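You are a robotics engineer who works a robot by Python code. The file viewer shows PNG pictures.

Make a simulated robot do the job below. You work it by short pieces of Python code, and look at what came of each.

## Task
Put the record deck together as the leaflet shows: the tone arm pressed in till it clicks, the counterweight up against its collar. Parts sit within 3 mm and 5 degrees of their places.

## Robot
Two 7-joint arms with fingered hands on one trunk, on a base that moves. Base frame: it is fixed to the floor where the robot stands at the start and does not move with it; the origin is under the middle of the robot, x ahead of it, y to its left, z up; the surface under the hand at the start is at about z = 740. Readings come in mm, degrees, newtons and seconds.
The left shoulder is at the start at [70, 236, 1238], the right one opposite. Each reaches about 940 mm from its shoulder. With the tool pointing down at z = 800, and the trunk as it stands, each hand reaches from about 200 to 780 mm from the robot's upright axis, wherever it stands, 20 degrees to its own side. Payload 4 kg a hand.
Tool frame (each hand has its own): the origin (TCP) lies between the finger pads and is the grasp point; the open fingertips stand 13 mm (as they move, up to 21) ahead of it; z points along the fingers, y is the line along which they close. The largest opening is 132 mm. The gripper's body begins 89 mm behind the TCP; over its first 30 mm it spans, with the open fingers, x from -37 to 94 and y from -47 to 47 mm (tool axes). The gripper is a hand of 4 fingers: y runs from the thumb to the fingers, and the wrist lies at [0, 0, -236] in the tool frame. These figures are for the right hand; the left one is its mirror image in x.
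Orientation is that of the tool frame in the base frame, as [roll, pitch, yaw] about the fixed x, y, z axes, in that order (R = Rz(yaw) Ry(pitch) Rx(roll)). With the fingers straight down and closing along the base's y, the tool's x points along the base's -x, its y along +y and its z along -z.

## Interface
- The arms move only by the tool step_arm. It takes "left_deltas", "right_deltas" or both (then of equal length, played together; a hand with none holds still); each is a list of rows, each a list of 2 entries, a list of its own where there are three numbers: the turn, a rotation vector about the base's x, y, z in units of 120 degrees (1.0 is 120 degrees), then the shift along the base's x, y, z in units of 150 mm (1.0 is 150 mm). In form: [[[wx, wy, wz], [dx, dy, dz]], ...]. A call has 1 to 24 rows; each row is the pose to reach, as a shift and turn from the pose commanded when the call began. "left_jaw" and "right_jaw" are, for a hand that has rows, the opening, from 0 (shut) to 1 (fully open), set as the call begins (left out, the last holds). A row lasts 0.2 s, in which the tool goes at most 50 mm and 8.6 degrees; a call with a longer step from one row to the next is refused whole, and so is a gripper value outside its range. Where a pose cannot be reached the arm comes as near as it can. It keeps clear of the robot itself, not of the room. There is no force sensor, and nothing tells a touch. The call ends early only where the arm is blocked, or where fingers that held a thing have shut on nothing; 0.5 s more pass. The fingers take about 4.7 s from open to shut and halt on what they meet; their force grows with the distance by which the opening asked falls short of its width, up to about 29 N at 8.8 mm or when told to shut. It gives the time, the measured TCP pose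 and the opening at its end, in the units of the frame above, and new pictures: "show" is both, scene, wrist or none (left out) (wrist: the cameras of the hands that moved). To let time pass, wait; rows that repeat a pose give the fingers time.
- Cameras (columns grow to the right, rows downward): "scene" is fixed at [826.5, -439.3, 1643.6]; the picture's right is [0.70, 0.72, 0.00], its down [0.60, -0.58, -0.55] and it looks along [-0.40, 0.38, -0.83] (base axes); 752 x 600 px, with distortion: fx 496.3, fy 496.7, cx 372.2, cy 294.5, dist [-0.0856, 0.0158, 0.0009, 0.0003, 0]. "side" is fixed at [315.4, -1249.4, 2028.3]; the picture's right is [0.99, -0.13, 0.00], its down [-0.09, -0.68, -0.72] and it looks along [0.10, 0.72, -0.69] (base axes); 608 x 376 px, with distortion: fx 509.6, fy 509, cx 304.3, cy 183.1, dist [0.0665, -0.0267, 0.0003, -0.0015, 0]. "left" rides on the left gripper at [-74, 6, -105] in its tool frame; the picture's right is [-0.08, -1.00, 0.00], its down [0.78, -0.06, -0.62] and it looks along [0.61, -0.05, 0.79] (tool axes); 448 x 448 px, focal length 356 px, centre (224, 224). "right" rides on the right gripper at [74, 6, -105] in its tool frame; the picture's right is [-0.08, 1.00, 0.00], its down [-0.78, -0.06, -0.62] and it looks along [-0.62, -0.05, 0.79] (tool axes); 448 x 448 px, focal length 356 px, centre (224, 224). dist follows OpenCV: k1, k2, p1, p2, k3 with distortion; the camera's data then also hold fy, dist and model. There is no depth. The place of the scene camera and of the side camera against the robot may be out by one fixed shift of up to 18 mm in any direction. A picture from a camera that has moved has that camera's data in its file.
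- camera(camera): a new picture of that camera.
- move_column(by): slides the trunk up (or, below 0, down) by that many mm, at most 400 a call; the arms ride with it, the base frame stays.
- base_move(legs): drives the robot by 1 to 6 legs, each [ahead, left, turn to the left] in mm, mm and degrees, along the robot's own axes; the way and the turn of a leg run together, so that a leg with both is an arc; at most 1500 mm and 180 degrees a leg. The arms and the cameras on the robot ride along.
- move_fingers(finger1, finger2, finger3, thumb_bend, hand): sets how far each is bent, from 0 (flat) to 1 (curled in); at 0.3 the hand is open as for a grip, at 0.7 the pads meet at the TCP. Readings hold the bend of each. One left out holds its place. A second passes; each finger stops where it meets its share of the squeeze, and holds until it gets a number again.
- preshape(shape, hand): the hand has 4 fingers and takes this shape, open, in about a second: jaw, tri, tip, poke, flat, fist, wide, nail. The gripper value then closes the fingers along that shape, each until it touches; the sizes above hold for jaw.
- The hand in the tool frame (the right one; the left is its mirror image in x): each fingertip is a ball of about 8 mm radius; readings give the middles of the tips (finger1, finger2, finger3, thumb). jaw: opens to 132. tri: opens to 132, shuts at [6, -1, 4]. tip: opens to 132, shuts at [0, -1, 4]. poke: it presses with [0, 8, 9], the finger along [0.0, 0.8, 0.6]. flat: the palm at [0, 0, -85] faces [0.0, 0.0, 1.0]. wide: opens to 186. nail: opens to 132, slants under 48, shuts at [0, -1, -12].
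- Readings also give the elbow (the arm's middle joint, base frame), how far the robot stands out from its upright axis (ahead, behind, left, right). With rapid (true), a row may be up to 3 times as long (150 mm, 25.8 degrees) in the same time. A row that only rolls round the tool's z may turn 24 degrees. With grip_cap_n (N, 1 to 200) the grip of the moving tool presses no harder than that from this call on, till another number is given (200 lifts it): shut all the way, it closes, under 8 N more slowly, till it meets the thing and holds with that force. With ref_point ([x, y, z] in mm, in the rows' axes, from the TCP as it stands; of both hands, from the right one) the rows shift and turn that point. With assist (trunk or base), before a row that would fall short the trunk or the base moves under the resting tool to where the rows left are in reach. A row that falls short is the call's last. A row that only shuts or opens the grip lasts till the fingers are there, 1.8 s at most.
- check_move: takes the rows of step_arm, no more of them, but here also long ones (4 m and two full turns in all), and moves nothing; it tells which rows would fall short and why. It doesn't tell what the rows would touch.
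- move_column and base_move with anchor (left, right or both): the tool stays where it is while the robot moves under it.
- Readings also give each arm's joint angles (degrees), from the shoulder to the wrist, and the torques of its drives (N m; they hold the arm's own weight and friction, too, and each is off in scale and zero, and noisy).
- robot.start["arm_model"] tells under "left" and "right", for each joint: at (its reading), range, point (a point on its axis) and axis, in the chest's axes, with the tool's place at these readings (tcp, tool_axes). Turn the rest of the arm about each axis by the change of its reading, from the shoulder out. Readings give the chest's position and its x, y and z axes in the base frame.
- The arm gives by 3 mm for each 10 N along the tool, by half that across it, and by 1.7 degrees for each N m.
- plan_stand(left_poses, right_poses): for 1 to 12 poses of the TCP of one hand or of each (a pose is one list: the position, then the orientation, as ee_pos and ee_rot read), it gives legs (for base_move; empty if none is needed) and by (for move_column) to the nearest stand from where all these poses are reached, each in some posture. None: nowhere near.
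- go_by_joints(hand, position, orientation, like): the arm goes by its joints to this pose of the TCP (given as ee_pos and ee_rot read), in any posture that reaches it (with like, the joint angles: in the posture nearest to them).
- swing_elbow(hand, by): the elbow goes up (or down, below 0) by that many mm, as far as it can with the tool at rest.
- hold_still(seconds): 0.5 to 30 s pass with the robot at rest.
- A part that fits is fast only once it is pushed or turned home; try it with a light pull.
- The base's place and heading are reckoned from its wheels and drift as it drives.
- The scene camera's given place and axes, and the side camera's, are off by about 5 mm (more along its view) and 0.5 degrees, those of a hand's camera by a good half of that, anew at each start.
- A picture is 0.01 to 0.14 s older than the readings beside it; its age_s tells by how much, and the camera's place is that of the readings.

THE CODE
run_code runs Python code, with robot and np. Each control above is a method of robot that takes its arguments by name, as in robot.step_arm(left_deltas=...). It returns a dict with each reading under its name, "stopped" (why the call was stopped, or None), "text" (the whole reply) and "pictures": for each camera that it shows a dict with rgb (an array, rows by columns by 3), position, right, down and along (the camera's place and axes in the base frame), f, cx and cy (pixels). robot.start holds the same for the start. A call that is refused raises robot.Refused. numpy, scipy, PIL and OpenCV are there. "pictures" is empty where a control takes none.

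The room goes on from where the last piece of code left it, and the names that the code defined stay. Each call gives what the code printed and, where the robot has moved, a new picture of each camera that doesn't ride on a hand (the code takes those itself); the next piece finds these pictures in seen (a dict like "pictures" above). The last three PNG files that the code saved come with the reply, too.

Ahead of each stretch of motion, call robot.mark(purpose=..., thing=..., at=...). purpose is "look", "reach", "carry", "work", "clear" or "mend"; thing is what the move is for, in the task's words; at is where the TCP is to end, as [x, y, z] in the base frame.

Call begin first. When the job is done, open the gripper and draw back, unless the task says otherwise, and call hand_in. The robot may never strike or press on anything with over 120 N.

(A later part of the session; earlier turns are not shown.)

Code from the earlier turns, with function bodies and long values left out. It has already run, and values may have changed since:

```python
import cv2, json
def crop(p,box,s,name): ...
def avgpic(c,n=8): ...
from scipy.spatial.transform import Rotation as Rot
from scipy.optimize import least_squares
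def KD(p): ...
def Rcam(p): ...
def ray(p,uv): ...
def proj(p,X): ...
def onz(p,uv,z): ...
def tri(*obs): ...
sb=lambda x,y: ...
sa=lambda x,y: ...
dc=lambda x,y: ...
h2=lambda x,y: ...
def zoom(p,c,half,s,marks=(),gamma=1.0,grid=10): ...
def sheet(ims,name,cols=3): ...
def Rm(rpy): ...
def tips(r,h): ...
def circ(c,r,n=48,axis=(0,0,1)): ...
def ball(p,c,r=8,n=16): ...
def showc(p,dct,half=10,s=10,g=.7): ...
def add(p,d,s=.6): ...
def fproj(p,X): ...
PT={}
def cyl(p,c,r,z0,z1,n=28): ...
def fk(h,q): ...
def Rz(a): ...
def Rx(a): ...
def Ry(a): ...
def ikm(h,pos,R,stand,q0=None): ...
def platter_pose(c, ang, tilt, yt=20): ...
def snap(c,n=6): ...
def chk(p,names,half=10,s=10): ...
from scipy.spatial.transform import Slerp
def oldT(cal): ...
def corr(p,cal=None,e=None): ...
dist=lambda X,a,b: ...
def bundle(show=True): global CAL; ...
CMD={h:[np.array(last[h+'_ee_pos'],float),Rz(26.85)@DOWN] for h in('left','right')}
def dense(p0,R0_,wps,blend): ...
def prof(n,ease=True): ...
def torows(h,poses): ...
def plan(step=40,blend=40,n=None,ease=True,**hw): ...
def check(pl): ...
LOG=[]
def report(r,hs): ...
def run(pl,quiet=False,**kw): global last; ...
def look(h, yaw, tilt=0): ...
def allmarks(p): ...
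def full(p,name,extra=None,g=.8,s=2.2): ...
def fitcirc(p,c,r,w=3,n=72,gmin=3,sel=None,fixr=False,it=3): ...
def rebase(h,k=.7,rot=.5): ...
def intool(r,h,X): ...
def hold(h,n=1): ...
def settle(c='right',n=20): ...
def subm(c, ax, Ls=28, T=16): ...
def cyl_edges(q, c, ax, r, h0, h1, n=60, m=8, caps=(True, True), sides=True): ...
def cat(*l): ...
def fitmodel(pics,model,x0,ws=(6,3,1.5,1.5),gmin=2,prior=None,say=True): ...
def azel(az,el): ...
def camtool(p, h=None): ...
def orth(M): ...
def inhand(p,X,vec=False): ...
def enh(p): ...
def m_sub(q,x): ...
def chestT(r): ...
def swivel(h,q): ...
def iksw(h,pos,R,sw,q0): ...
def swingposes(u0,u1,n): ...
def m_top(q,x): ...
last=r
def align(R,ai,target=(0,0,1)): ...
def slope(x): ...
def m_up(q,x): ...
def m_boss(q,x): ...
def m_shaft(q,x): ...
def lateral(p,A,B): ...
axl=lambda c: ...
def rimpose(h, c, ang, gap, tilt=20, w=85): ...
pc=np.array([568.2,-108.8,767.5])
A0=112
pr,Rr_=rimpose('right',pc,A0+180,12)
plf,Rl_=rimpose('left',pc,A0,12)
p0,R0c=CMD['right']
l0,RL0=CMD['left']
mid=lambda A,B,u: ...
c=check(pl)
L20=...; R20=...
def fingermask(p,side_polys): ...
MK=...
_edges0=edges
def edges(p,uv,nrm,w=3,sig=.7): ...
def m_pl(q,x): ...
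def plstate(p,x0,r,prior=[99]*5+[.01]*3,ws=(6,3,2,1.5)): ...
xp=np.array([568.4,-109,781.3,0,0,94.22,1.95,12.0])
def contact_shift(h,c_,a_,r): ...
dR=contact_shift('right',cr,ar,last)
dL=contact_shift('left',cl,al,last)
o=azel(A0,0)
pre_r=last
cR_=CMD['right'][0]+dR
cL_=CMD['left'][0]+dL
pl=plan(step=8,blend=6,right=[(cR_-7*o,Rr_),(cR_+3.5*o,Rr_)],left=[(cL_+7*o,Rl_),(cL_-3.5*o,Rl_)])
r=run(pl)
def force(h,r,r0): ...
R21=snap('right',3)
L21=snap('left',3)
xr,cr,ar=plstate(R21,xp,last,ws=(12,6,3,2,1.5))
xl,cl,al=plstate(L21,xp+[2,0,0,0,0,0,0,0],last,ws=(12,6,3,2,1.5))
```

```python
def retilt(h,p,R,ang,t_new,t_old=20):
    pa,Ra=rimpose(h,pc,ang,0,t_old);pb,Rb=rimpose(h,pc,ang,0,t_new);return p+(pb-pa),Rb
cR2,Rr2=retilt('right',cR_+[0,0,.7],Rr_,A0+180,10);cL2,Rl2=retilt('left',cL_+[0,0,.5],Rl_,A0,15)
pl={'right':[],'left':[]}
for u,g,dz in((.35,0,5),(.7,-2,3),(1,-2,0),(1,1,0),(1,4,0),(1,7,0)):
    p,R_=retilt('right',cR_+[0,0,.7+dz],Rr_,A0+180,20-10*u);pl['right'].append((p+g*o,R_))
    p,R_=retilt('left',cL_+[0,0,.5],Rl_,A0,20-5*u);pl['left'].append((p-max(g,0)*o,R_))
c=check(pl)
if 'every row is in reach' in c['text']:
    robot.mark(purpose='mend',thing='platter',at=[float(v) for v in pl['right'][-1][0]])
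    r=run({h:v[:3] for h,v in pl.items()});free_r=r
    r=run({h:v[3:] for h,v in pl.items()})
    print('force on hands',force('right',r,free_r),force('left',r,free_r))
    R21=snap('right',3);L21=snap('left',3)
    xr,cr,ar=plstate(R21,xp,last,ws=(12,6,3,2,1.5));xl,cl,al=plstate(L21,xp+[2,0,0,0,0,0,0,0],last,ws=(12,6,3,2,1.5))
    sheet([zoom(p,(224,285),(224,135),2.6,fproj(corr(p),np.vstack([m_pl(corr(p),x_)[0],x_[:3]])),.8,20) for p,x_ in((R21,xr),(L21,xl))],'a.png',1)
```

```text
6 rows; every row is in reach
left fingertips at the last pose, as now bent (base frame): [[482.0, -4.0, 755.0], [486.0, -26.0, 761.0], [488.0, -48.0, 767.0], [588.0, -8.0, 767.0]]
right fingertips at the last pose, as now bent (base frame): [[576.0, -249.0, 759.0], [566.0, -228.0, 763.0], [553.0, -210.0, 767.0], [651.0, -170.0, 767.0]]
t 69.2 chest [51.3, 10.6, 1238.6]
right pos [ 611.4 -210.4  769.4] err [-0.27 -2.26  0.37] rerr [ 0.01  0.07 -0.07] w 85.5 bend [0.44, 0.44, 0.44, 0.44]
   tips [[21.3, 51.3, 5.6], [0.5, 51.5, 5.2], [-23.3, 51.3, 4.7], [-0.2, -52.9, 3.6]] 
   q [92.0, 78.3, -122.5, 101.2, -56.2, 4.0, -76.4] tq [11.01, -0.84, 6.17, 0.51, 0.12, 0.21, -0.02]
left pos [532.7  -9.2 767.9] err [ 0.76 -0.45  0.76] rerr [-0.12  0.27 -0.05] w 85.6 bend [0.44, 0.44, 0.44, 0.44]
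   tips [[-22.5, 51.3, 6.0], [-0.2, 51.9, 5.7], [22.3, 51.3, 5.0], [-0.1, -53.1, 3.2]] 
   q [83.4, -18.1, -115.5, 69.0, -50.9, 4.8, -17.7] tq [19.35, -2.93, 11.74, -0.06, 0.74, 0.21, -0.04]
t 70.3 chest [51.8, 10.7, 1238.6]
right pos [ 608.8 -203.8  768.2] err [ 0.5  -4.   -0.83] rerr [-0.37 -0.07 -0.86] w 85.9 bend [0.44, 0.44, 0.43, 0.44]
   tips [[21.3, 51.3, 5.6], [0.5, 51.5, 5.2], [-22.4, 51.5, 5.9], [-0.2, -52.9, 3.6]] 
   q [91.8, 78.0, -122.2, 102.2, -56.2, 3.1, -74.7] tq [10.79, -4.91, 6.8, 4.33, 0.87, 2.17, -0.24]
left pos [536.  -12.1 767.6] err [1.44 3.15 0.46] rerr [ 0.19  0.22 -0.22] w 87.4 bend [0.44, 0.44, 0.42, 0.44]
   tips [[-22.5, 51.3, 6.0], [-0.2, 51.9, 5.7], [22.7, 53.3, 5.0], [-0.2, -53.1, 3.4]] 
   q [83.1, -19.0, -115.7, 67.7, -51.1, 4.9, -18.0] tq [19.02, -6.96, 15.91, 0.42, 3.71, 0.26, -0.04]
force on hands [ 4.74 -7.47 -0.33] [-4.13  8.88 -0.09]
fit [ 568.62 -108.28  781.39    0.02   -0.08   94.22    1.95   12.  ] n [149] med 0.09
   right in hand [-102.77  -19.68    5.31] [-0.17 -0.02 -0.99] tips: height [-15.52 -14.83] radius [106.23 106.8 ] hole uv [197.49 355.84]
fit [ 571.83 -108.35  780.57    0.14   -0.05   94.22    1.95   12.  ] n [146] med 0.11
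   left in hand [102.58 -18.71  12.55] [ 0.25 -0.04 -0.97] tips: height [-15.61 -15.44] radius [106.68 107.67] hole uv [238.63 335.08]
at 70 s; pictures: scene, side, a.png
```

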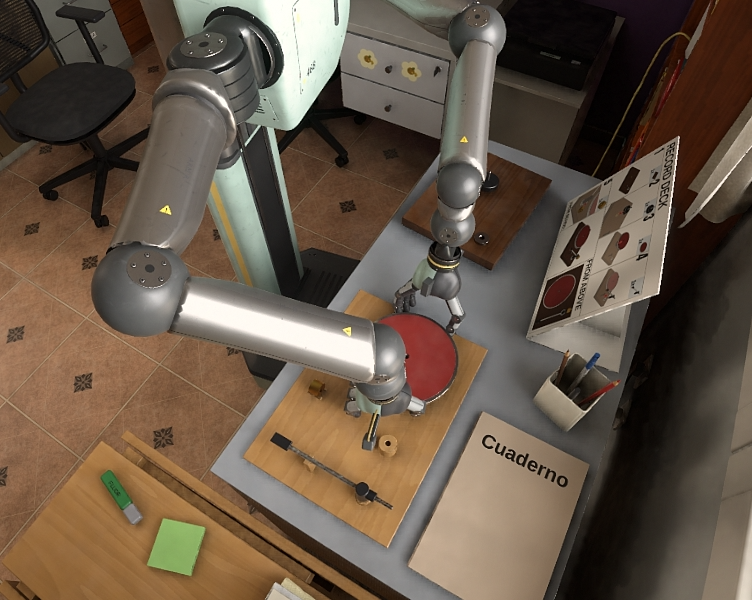

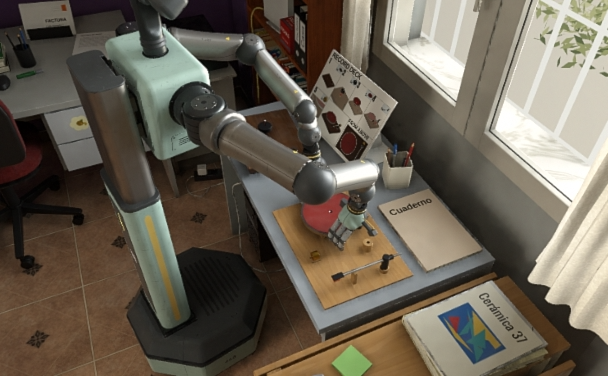

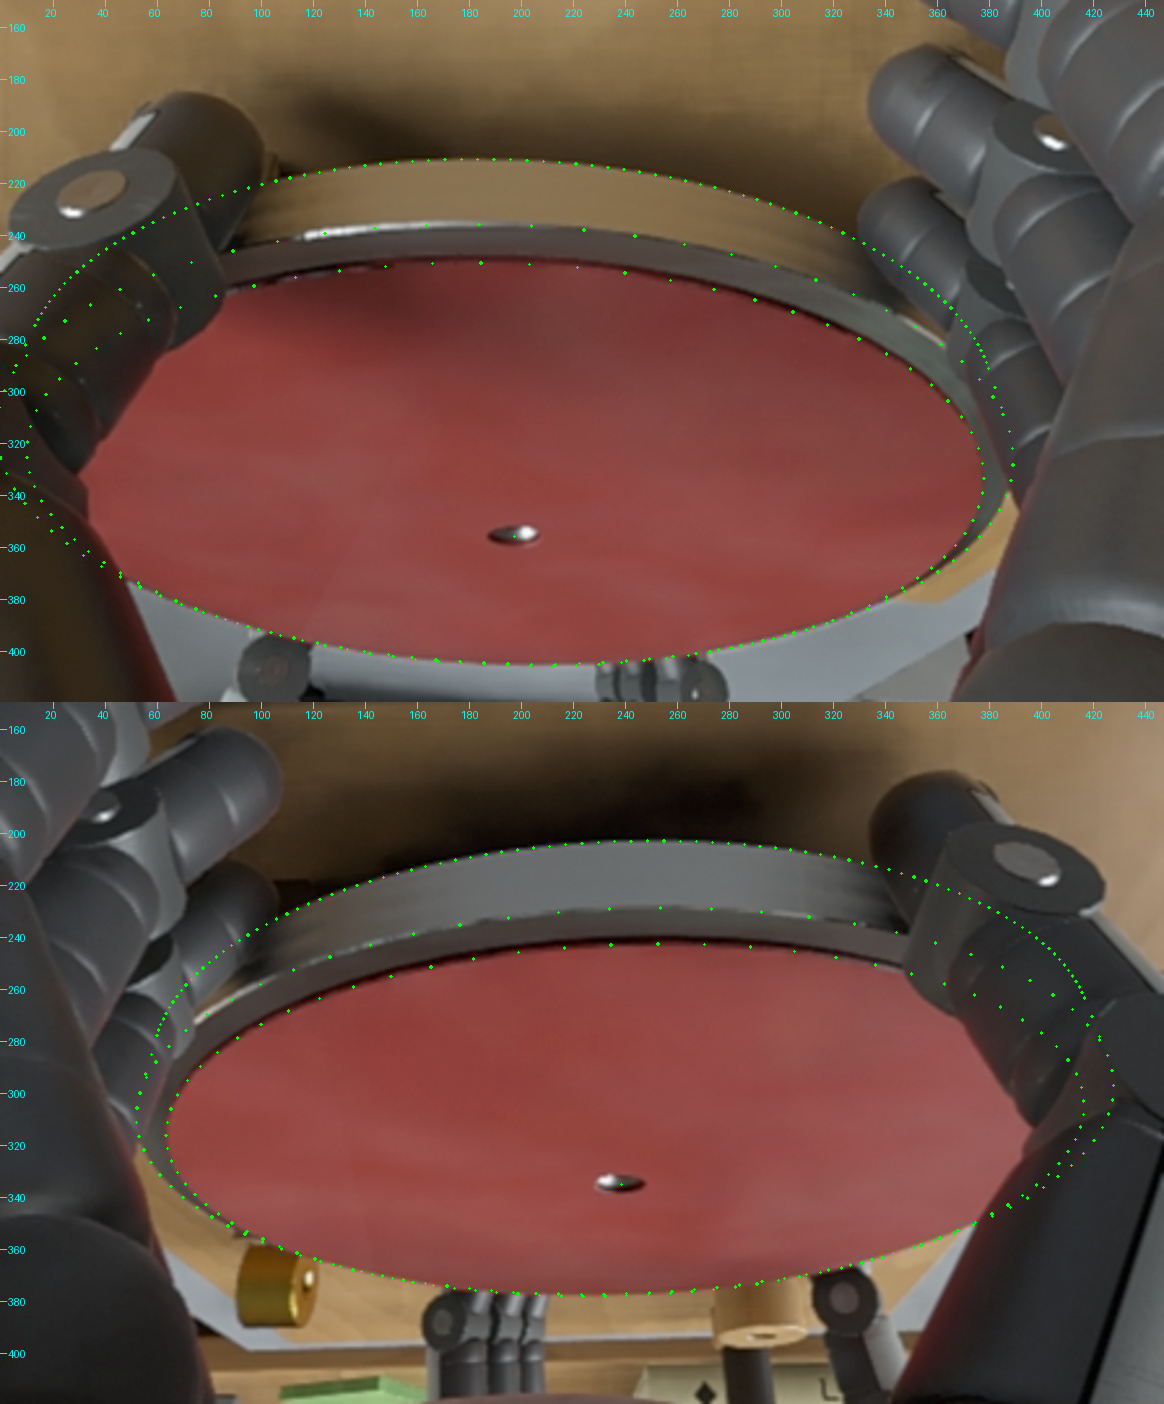

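```python
robot.mark(purpose='carry',thing='platter',at=[396,266,803])
pR,RR=CMD['right'];pL,RL=CMD['left']
seq=[(2,0),(3.5,0),(3.5,2),(3.5,6),(3.5,10)]
r=run({'right':[(pR+g*o+[0,0,z],RR) for g,z in seq],'left':[(pL-g*o+[0,0,z],RL) for g,z in seq]})
print('force on hands',force('right',r,free_r),force('left',r,free_r))
def plnow():
    global xr,cr,ar,xl,cl,al,Rn,Ln
    Rn=snap('right',3);Ln=snap('left',3);out=[]
    for p,c_,a_ in((Rn,cr,ar),(Ln,cl,al)):
        t,Rt=camtool(p);aw=Rt@a_;out.append(plstate(p,np.r_[t+Rt@c_,100*aw[:2]/aw[2],xp[5:]],last,ws=(8,4,2,1.5)))
    (xr,cr,ar),(xl,cl,al)=out
    for p,x_,n_ in((Rn,xr,'a.png'),(Ln,xl,'b.png')): full(p,n_,np.vstack([m_pl(corr(p),x_)[0]]+[v for v in PT.values() if (v-p['position'])@p['along']>20]),s=1.8)
plnow()
```

```text
t 71.8 chest [51.6, 10.1, 1238.7]
right pos [ 608.9 -203.   775.1] err [ 1.91 -6.45 -3.93] rerr [-0.68  0.2  -1.09] w 86.7 bend [0.44, 0.44, 0.43, 0.44]
   tips [[21.3, 51.3, 5.6], [0.5, 51.5, 5.2], [-22.4, 51.5, 5.9], [-0.1, -54.1, 4.4]] 
   q [92.4, 78.3, -121.5, 103.1, -57.9, 2.8, -73.7] tq [12.45, -7.11, 8.98, 6.49, 1.79, 3.56, -0.37]
left pos [535.7 -12.  774.1] err [-0.17  6.49 -3.04] rerr [0.68 0.3  0.08] w 86.9 bend [0.44, 0.44, 0.43, 0.44]
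   tips [[-22.5, 51.3, 6.0], [-0.2, 51.9, 5.7], [23.5, 53.7, 5.4], [0.3, -53.5, 2.9]] 
   q [84.0, -18.9, -114.9, 68.8, -52.2, 4.8, -17.1] tq [21.28, -9.92, 21.45, -0.35, 6.07, 0.29, 0.01]
force on hands [  6.98 -12.73  -5.37] [-6.7  14.01 -8.59]
fit [ 568.36 -107.63  787.18   -1.27   -2.1    94.22    1.95   12.  ] n [145] med 0.07
   right in hand [-101.76  -18.88    5.22] [-0.15  0.01 -0.99] tips: height [-12.21 -14.85] radius [105.37 106.56] hole uv [198.7  354.89]
fit [ 570.01 -108.12  787.53   -0.97   -2.01   94.22    1.95   12.  ] n [142] med 0.09
   left in hand [102.12 -19.23  13.29] [ 0.26 -0.03 -0.96] tips: height [-14.65 -15.49] radius [106.53 106.82] hole uv [239.59 333.54]
at 72 s; pictures: scene, side, a.png, b.png
```

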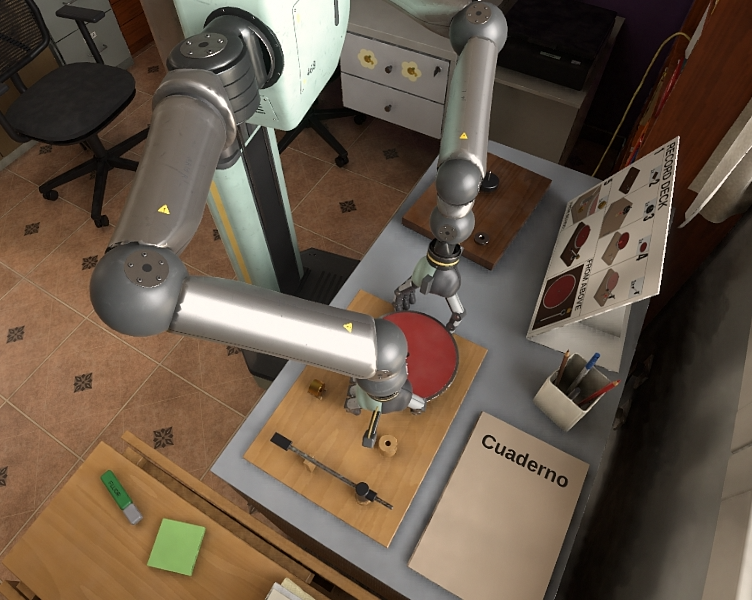

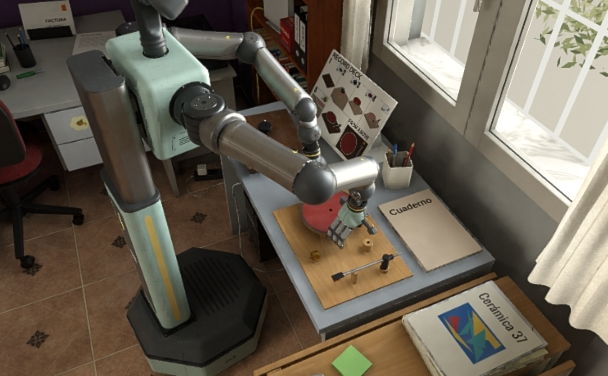

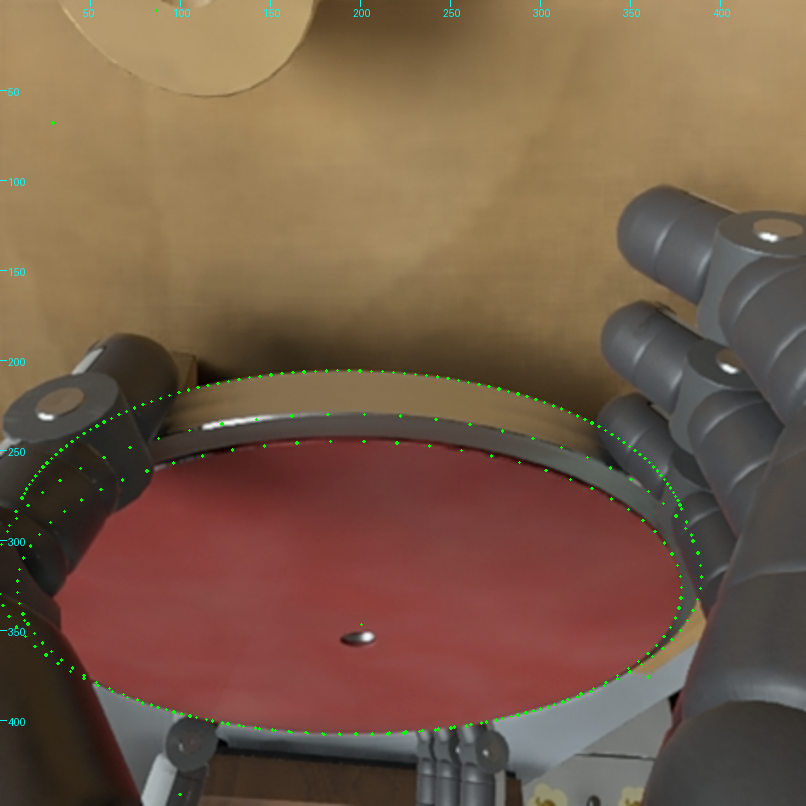

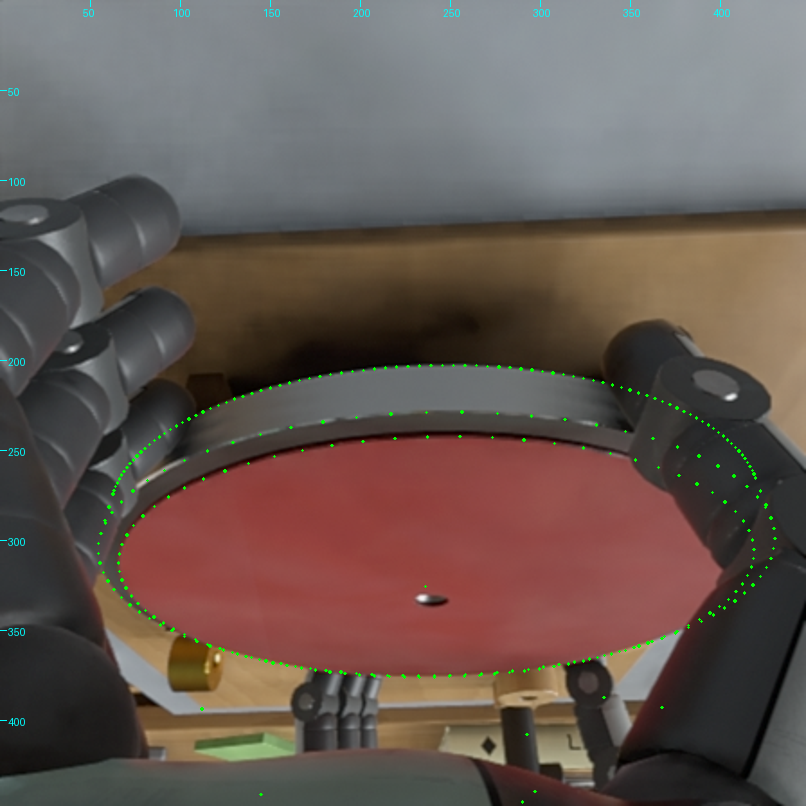

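```python
r=robot.hold_still(seconds=2);last=r;report(r,['right','left'])
print('force on hands',force('right',r,free_r),force('left',r,free_r))
plnow()
```

```text
right pos [ 609.4 -203.4  775.2] err [ 2.41 -6.85 -3.83] rerr [-0.81  0.23 -1.07] w 86.6 bend [0.44, 0.44, 0.44, 0.44]
   tips [[21.3, 51.3, 5.6], [0.5, 51.5, 5.2], [-22.4, 51.5, 5.9], [0.6, -53.3, 4.4]] 
   q [92.5, 78.1, -121.5, 102.9, -58.0, 2.9, -73.7] tq [12.34, -6.85, 8.83, 6.91, 2.02, 3.67, -0.31]
left pos [535.9 -12.  774.1] err [ 0.03  6.49 -3.04] rerr [ 0.7  0.2 -0.1] w 86.4 bend [0.44, 0.44, 0.43, 0.44]
   tips [[-22.5, 51.3, 6.0], [-0.2, 51.9, 5.7], [22.8, 52.0, 5.3], [0.3, -53.5, 2.9]] 
   q [84.1, -18.9, -115.0, 68.7, -52.2, 4.7, -17.2] tq [21.36, -9.85, 21.74, -0.11, 6.44, 0.26, 0.09]
force on hands [  7.03 -13.74  -4.1 ] [-7.34 15.04 -8.31]
fit [ 570.67 -108.7   788.32   -0.97   -1.98   94.22    1.95   12.  ] n [145] med 0.08
   right in hand [-101.94  -19.17    5.43] [-0.15  0.01 -0.99] tips: height [-12.11 -14.68] radius [105.71 107.07] hole uv [198.23 354.76]
fit [ 570.82 -108.42  787.43   -0.76   -1.73   94.22    1.95   12.  ] n [148] med 0.10
   left in hand [102.41 -19.95  13.41] [ 0.26 -0.03 -0.97] tips: height [-14.68 -14.97] radius [106.61 106.95] hole uv [240.76 333.73]
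at 74 s; pictures: scene, side, a.png, b.png
```

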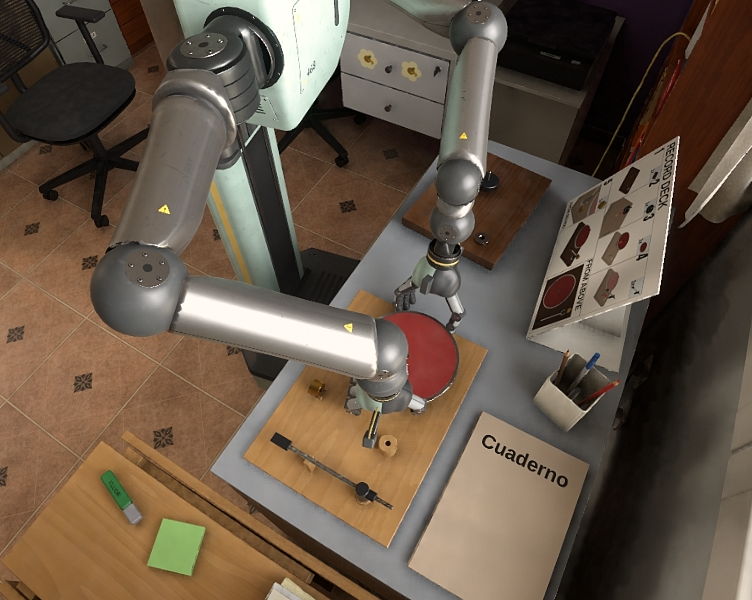

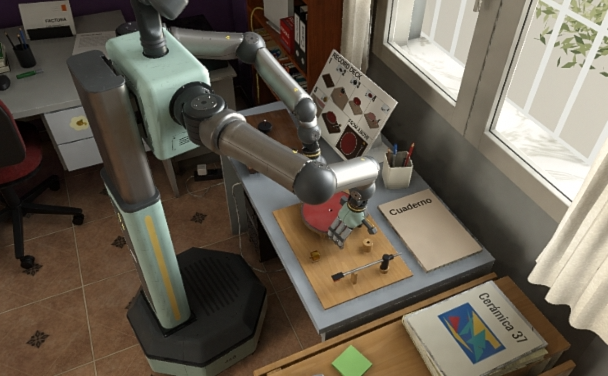

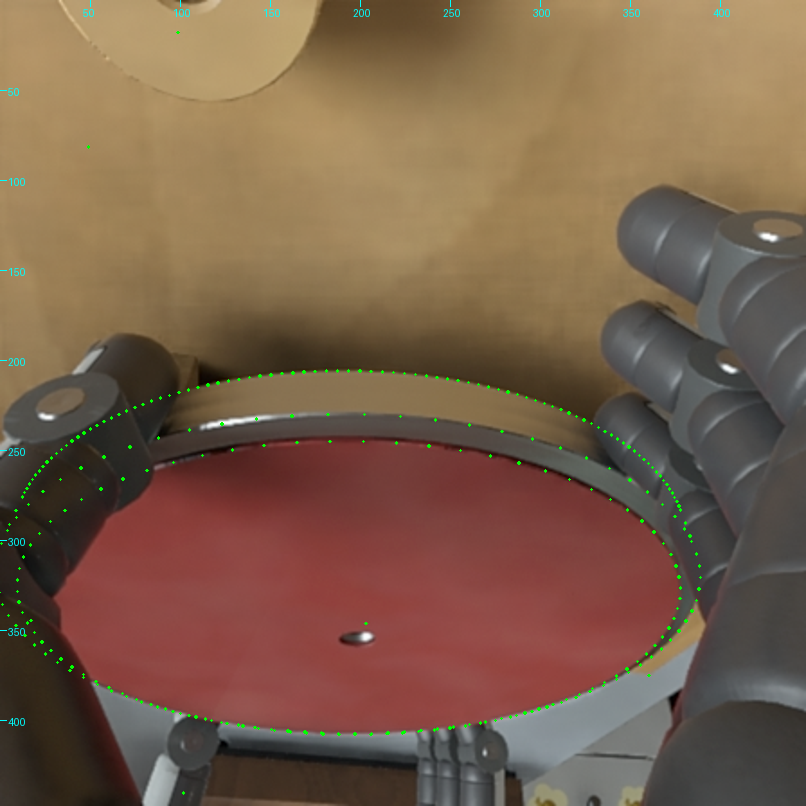

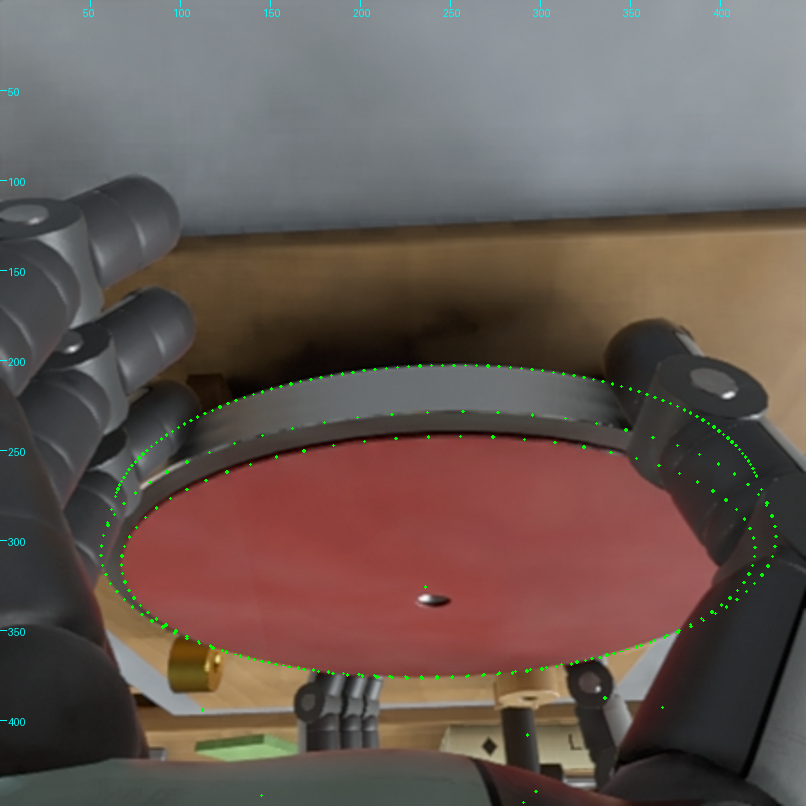

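```python
def pairplan(c0,wps,step=25,blend=25,n=None,sq=0):
    at,L=dense(c0,np.eye(3),wps,blend)
    if n is None:
        n=1
        while np.diff(np.r_[0,prof(n)]).max()*L>step: n+=1
    out={'right':[],'left':[]};d=CMD['left'][0]-CMD['right'][0];d[2]=0;d/=np.linalg.norm(d)
    for u in prof(n):
        c_,Q=at(min(u,1))
        for h,s in(('right',1),('left',-1)): out[h].append((c_+Q@(CMD[h][0]+s*sq*u*d-c0),Q@CMD[h][1]))
    return out
c0=np.array([569.6,-108.2,787.6]);Q0=align(np.eye(3),slope([-.95,-1.9]))
c1=c0+[0,0,80];c2=np.array([386.8,362.6,867.6])
c=check(pairplan(c0,[(c1,Q0),(c2,Rz(-15)@Q0),(c2-[0,0,52],Rz(-15)@Q0)]))
if 'every row is in reach' in c['text']:
    r=run(pairplan(c0,[(c1,Q0)],step=16,sq=.8))
    print('force on hands',force('right',r,free_r),force('left',r,free_r));plnow()
```

```text
29 rows; every row is in reach
left fingertips at the last pose, as now bent (base frame): [[330.0, 482.0, 792.0], [327.0, 460.0, 798.0], [324.0, 439.0, 805.0], [431.0, 452.0, 804.0]]
right fingertips at the last pose, as now bent (base frame): [[359.0, 229.0, 800.0], [351.0, 251.0, 804.0], [343.0, 272.0, 807.0], [450.0, 285.0, 805.0]]
t 75.7 chest [53.5, 10.2, 1237.7]
right pos [ 609.6 -201.9  857.7] err [ 2.98 -5.94 -2.64] rerr [-0.81  0.02 -1.03] w 86.1 bend [0.44, 0.44, 0.43, 0.44]
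   tips [[21.3, 51.3, 5.6], [0.5, 51.5, 5.2], [-22.4, 51.5, 5.9], [-0.6, -52.3, 2.7]] 
   q [101.1, 82.0, -114.8, 108.6, -73.7, 5.2, -70.7] tq [11.06, -9.82, 9.33, 6.7, 2.83, 4.72, -0.36]
left pos [535.  -12.2 851.8] err [-1.06  7.24 -3.97] rerr [ 1.07  0.33 -0.41] w 86.4 bend [0.44, 0.44, 0.43, 0.44]
   tips [[-22.5, 51.3, 6.0], [-0.2, 51.9, 5.7], [22.8, 52.0, 5.3], [0.3, -53.5, 2.9]] 
   q [92.3, -16.2, -108.7, 75.6, -56.8, 8.5, -13.1] tq [22.29, -6.74, 25.45, -0.87, 7.97, 0.07, 0.13]
force on hands [  9.49 -18.22  -4.8 ] [ -8.47  18.09 -14.78]
fit [ 568.55 -106.97  866.68   -0.62    1.     94.22    1.95   12.  ] n [141] med 0.10
   right in hand [-102.19  -18.42    6.68] [-0.16  0.   -0.99] tips: height [-12.09 -12.85] radius [105.4  106.39] hole uv [199.76 352.89]
fit [ 571.33 -107.85  865.67   -0.64    1.61   94.22    1.95   12.  ] n [143] med 0.13
   left in hand [102.6  -19.48  11.55] [ 0.24 -0.03 -0.97] tips: height [-14.64 -14.97] radius [106.32 107.12] hole uv [240.03 336.68]
at 76 s; pictures: scene, side, a.png, b.png
```

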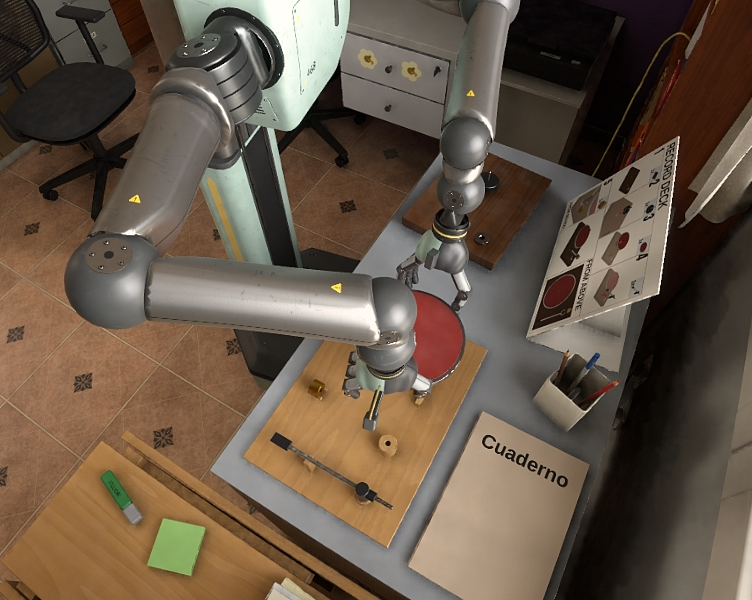

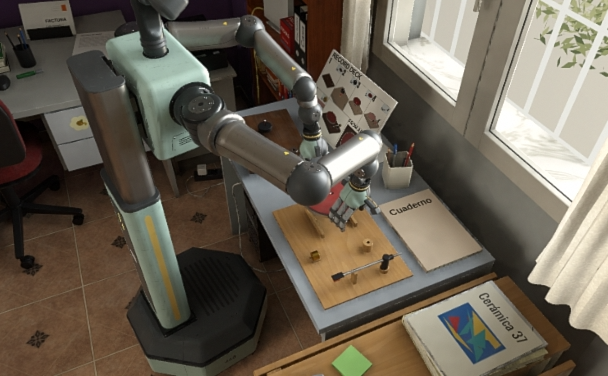

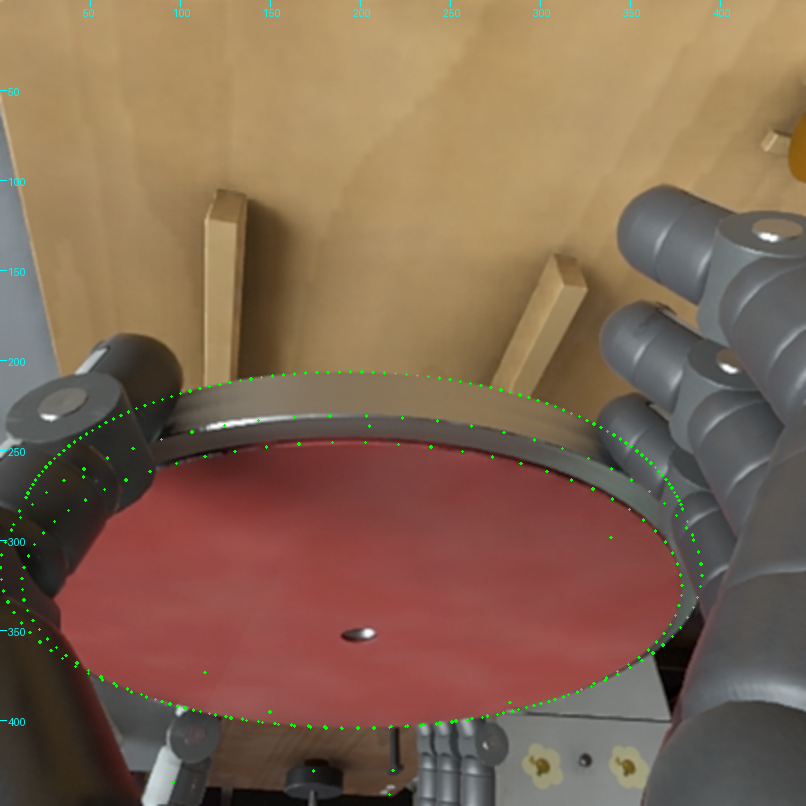

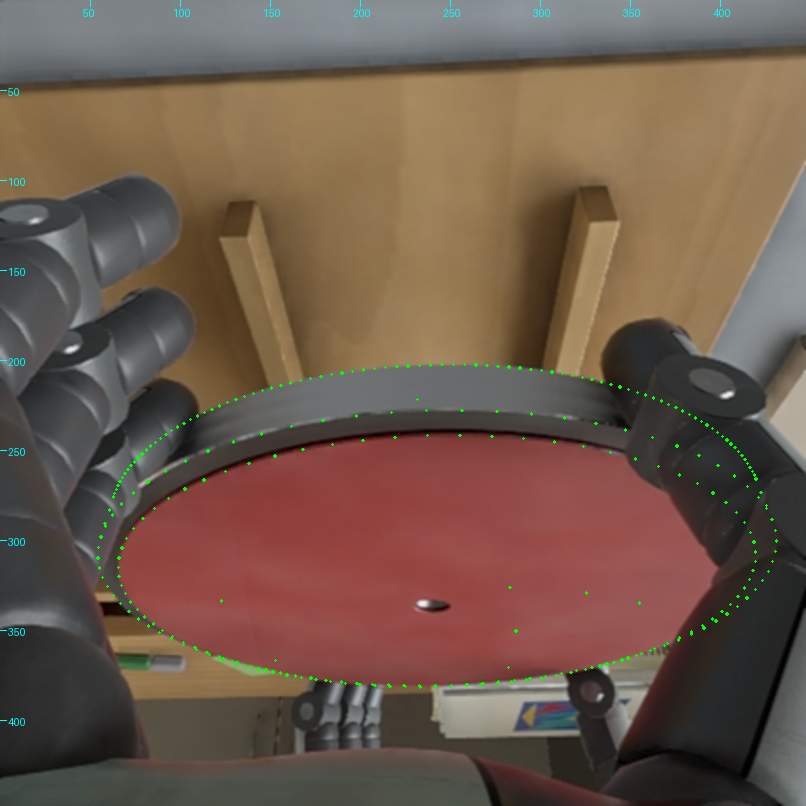

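```python
c1=np.array([569.5,-107.3,866.2]);Q1=align(np.eye(3),slope([-.6,1.0]))
cm=(c1+c2)/2
r=run(pairplan(c1,[(cm,Rz(-7.5)@Q1)],step=28));plnow()
def tiph(h,c_,a_): return ((np.array([[-23 if h=='right' else 23,51.5,5.3],[0,-53,3.5]])-c_)@a_)
print(tiph('right',cr,ar),tiph('left',cl,al),r['right_elbow'],r['left_elbow'])
dd=azel(104.5,0);sqz=(np.array(r['left_ee_pos'])-CMD['left'][0]-np.array(r['right_ee_pos'])+CMD['right'][0])@dd;print('squeeze',sqz)
if not r['stopped'] and max(tiph('right',cr,ar).max(),tiph('left',cl,al).max())<-10 and 9<sqz<18:
    r=run(pairplan(cm,[(c2,Rz(-7.5))],step=28));plnow();print(tiph('right',cr,ar),tiph('left',cl,al),r['right_elbow'],r['left_elbow'])
```

```text
t 78.7 chest [52.6, 12.7, 1238.6]
right pos [505.4  25.7 857.1] err [ 2.05 -9.27 -2.83] rerr [-1.1   0.12 -0.71] w 86.1 bend [0.44, 0.44, 0.44, 0.44]
   tips [[21.3, 51.3, 5.6], [0.5, 51.5, 5.2], [-22.6, 51.0, 5.2], [0.1, -52.9, 3.0]] 
   q [94.5, 52.2, -110.1, 124.4, -66.1, -3.9, -19.5] tq [16.75, -7.06, 12.55, 3.53, 5.55, 1.08, -0.31]
left pos [454.5 225.5 855.6] err [-1.92  6.28 -1.95] rerr [0.77 0.61 0.01] w 85.7 bend [0.44, 0.44, 0.44, 0.44]
   tips [[-22.5, 51.3, 6.0], [-0.2, 51.9, 5.7], [23.4, 51.2, 5.2], [-0.1, -53.0, 4.6]] 
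   q [97.5, 20.8, -114.2, 104.3, -54.6, 8.1, -31.4] tq [22.64, -8.01, 23.62, 1.45, 6.81, 1.05, 0.24]
fit [478.08 125.09 867.97   0.98  -1.72  94.22   1.95  12.  ] n [148] med 0.07
   right in hand [-102.13  -19.      4.6 ] [-0.14  0.   -0.99] tips: height [-11.19 -12.55] radius [105.36 106.98] hole uv [198.5  356.31]
fit [479.9  123.2  868.5    1.09  -1.13  94.22   1.94  12.  ] n [140] med 0.07
   left in hand [103.3  -20.55  14.25] [ 0.26 -0.03 -0.96] tips: height [-14.06 -16.59] radius [106.84 107.53] hole uv [241.58 333.45]
[-11.23 -13.03] [-14.27 -15.5 ] [542.5, -287.0, 1246.8] [257.5, 493.7, 1269.4]
squeeze 16.0455078171836
t 81.8 chest [51.1, 15.8, 1236.6]
right pos [401.3 261.9 857.3] err [ 1.61 -5.52 -3.33] rerr [-0.98  0.3  -0.3 ] w 85.9 bend [0.44, 0.44, 0.44, 0.44]
   tips [[21.3, 51.3, 5.6], [0.5, 51.5, 5.2], [-22.6, 51.0, 5.2], [0.1, -52.9, 3.0]] 
   q [90.2, 9.6, -102.6, 104.3, -68.7, -4.7, 11.4] tq [21.64, -5.69, 15.04, -1.24, 5.34, -1.73, -0.15]
left pos [376.  464.8 857.5] err [-1.21  8.57 -0.75] rerr [0.41 0.16 0.21] w 85.6 bend [0.44, 0.44, 0.44, 0.44]
   tips [[-22.5, 51.3, 6.0], [-0.2, 51.9, 5.7], [23.4, 51.2, 5.2], [-0.1, -53.0, 4.6]] 
   q [104.6, 48.6, -124.9, 100.6, -58.7, 18.6, -70.6] tq [19.12, -9.94, 18.34, 3.78, 3.46, 2.79, 0.04]
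fit [386.13 363.04 869.51   0.33  -2.88  94.22   1.95  12.  ] n [148] med 0.08
   right in hand [-102.22  -19.06    4.01] [-0.13  0.01 -0.99] tips: height [-10.76 -12.69] radius [105.52 107.03] hole uv [198.35 357.39]
fit [387.49 361.9  868.73   0.34  -2.14  94.22   1.95  12.  ] n [142] med 0.07
   left in hand [102.72 -20.84  15.4 ] [ 0.28 -0.03 -0.96] tips: height [-14.18 -17.11] radius [106.7  106.91] hole uv [242.12 331.17]
[-10.8  -13.17] [-14.4  -16.02] [538.7, -33.1, 1230.7] [112.8, 581.8, 1285.4]
at 82 s; pictures: scene, side, a.png, b.png
```

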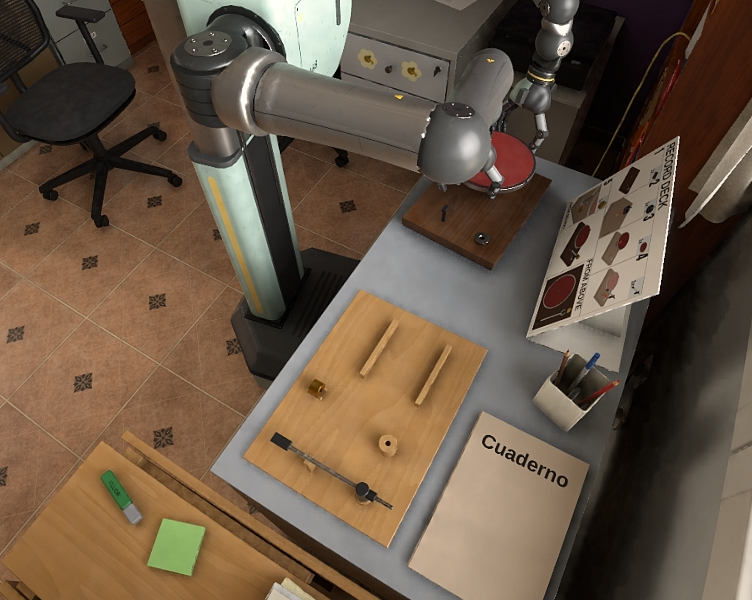

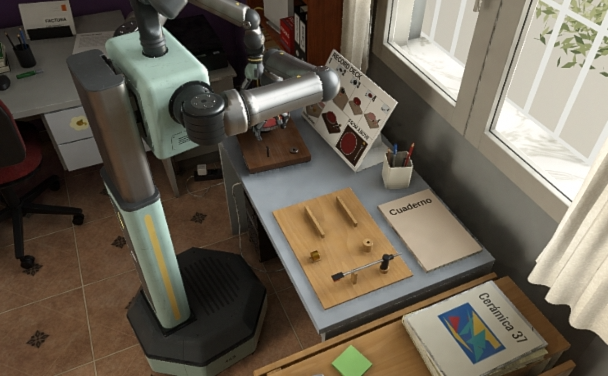

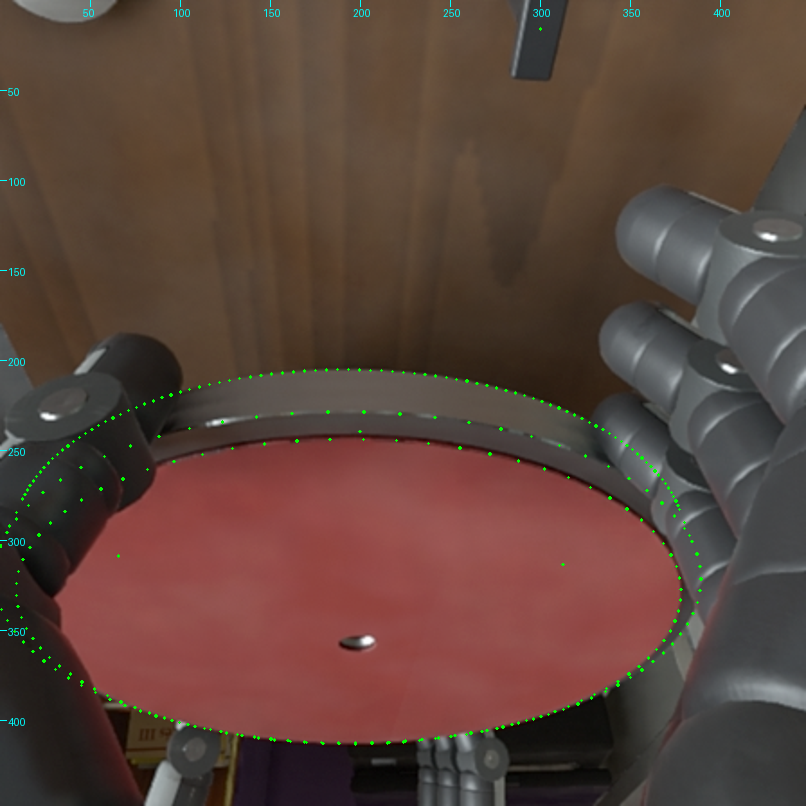

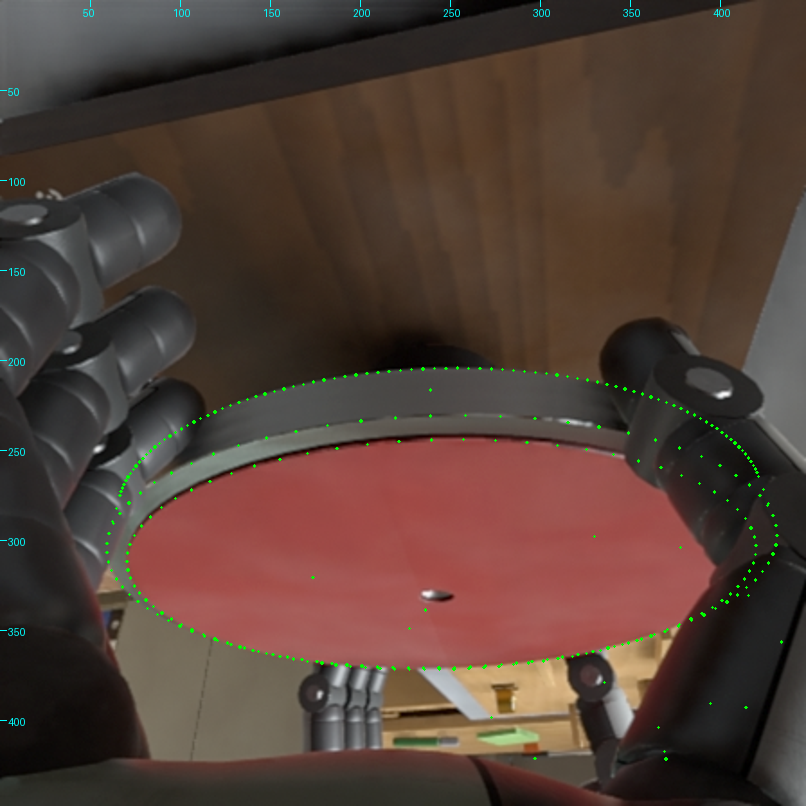

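```python
Rh,Lh,xrh,xlh=Rn,Ln,xr.copy(),xl.copy()
def seg(A,B,n=30,u0=0,u1=1): u=np.linspace(u0,u1,n)[:,None];d=(B-A)/np.linalg.norm(B-A);return A+u*(B-A),np.tile(d,(n,1))
def m_plinth(q,x):
    d=np.r_[x[:2],0];return cat(seg(PT['p4']+d,PT['p3']+d,40,.1,.9),seg(PT['p3']+d,PT['p2']+d,40,0,.45))
e=fitmodel([Lh],m_plinth,[0,0],ws=(5,3,2));print('left: platter-bearing',xlh[:2]-PT['bear'][:2]-e)
zoom(Lh,(224,112),(224,112),2.5,fproj(corr(Lh),m_plinth(0,e)[0]),.7,50).save('c.png')
cc=(xr[:3]+xl[:3])/2;Q=align(np.eye(3),slope([.33,-2.2]))
robot.mark(purpose='carry',thing='platter',at=[400,266,805])
r=run(pairplan(cc,[(np.array([386.9,362.8,846]),Q)],step=9));plnow()
S22=snap('scene',6);D22=snap('side',6);xm=(xr+xl)/2
sheet([zoom(S22,(493,165),50,7,fproj(corr(S22),m_pl(corr(S22),xm)[0]),.7),zoom(D22,(265,118),35,10,fproj(corr(D22),m_pl(corr(D22),xm)[0])[::2],.7)],'a.png',2)
```

```text
fit [1.08 0.21] n [52] med 0.08
left: platter-bearing [-1.17 -1.88]
t 83.1 chest [51.2, 15.7, 1236.6]
right pos [398.9 261.6 835.6] err [-0.9  -5.99 -4.05] rerr [-1.08  0.11 -0.2 ] w 85.1 bend [0.44, 0.44, 0.44, 0.44]
   tips [[21.3, 51.3, 5.6], [0.5, 51.5, 5.2], [-22.5, 51.6, 4.8], [-0.9, -51.8, 3.9]] 
   q [88.4, 7.9, -104.3, 101.8, -68.3, -5.9, 10.4] tq [21.74, -7.62, 15.78, -0.22, 5.83, -1.67, -0.16]
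left pos [374.6 465.  832.2] err [-2.74  8.71 -0.84] rerr [0.73 0.05 0.12] w 85.3 bend [0.44, 0.44, 0.44, 0.44]
   tips [[-22.5, 51.3, 6.0], [-0.2, 51.9, 5.7], [23.4, 51.2, 5.2], [0.1, -52.9, 2.6]] 
   q [101.2, 48.4, -125.2, 98.8, -56.1, 17.7, -72.1] tq [20.14, -9.46, 19.17, 4.76, 4.15, 3.12, -0.05]
fit [384.32 362.68 846.18  -0.18  -0.94  94.22   1.95  12.  ] n [145] med 0.09
   right in hand [-101.89  -18.58    2.95] [-0.12  0.01 -0.99] tips: height [-10.99 -13.9 ] radius [105.4  105.41] hole uv [199.07 358.8 ]
fit [387.5  360.75 845.87  -0.03  -0.35  94.22   1.94  12.  ] n [140] med 0.08
   left in hand [102.72 -20.93  15.12] [ 0.27 -0.03 -0.96] tips: height [-14.28 -15.19] radius [106.72 107.14] hole uv [242.29 331.59]
at 83 s; pictures: scene, side, c.png, b.png, a.png
```

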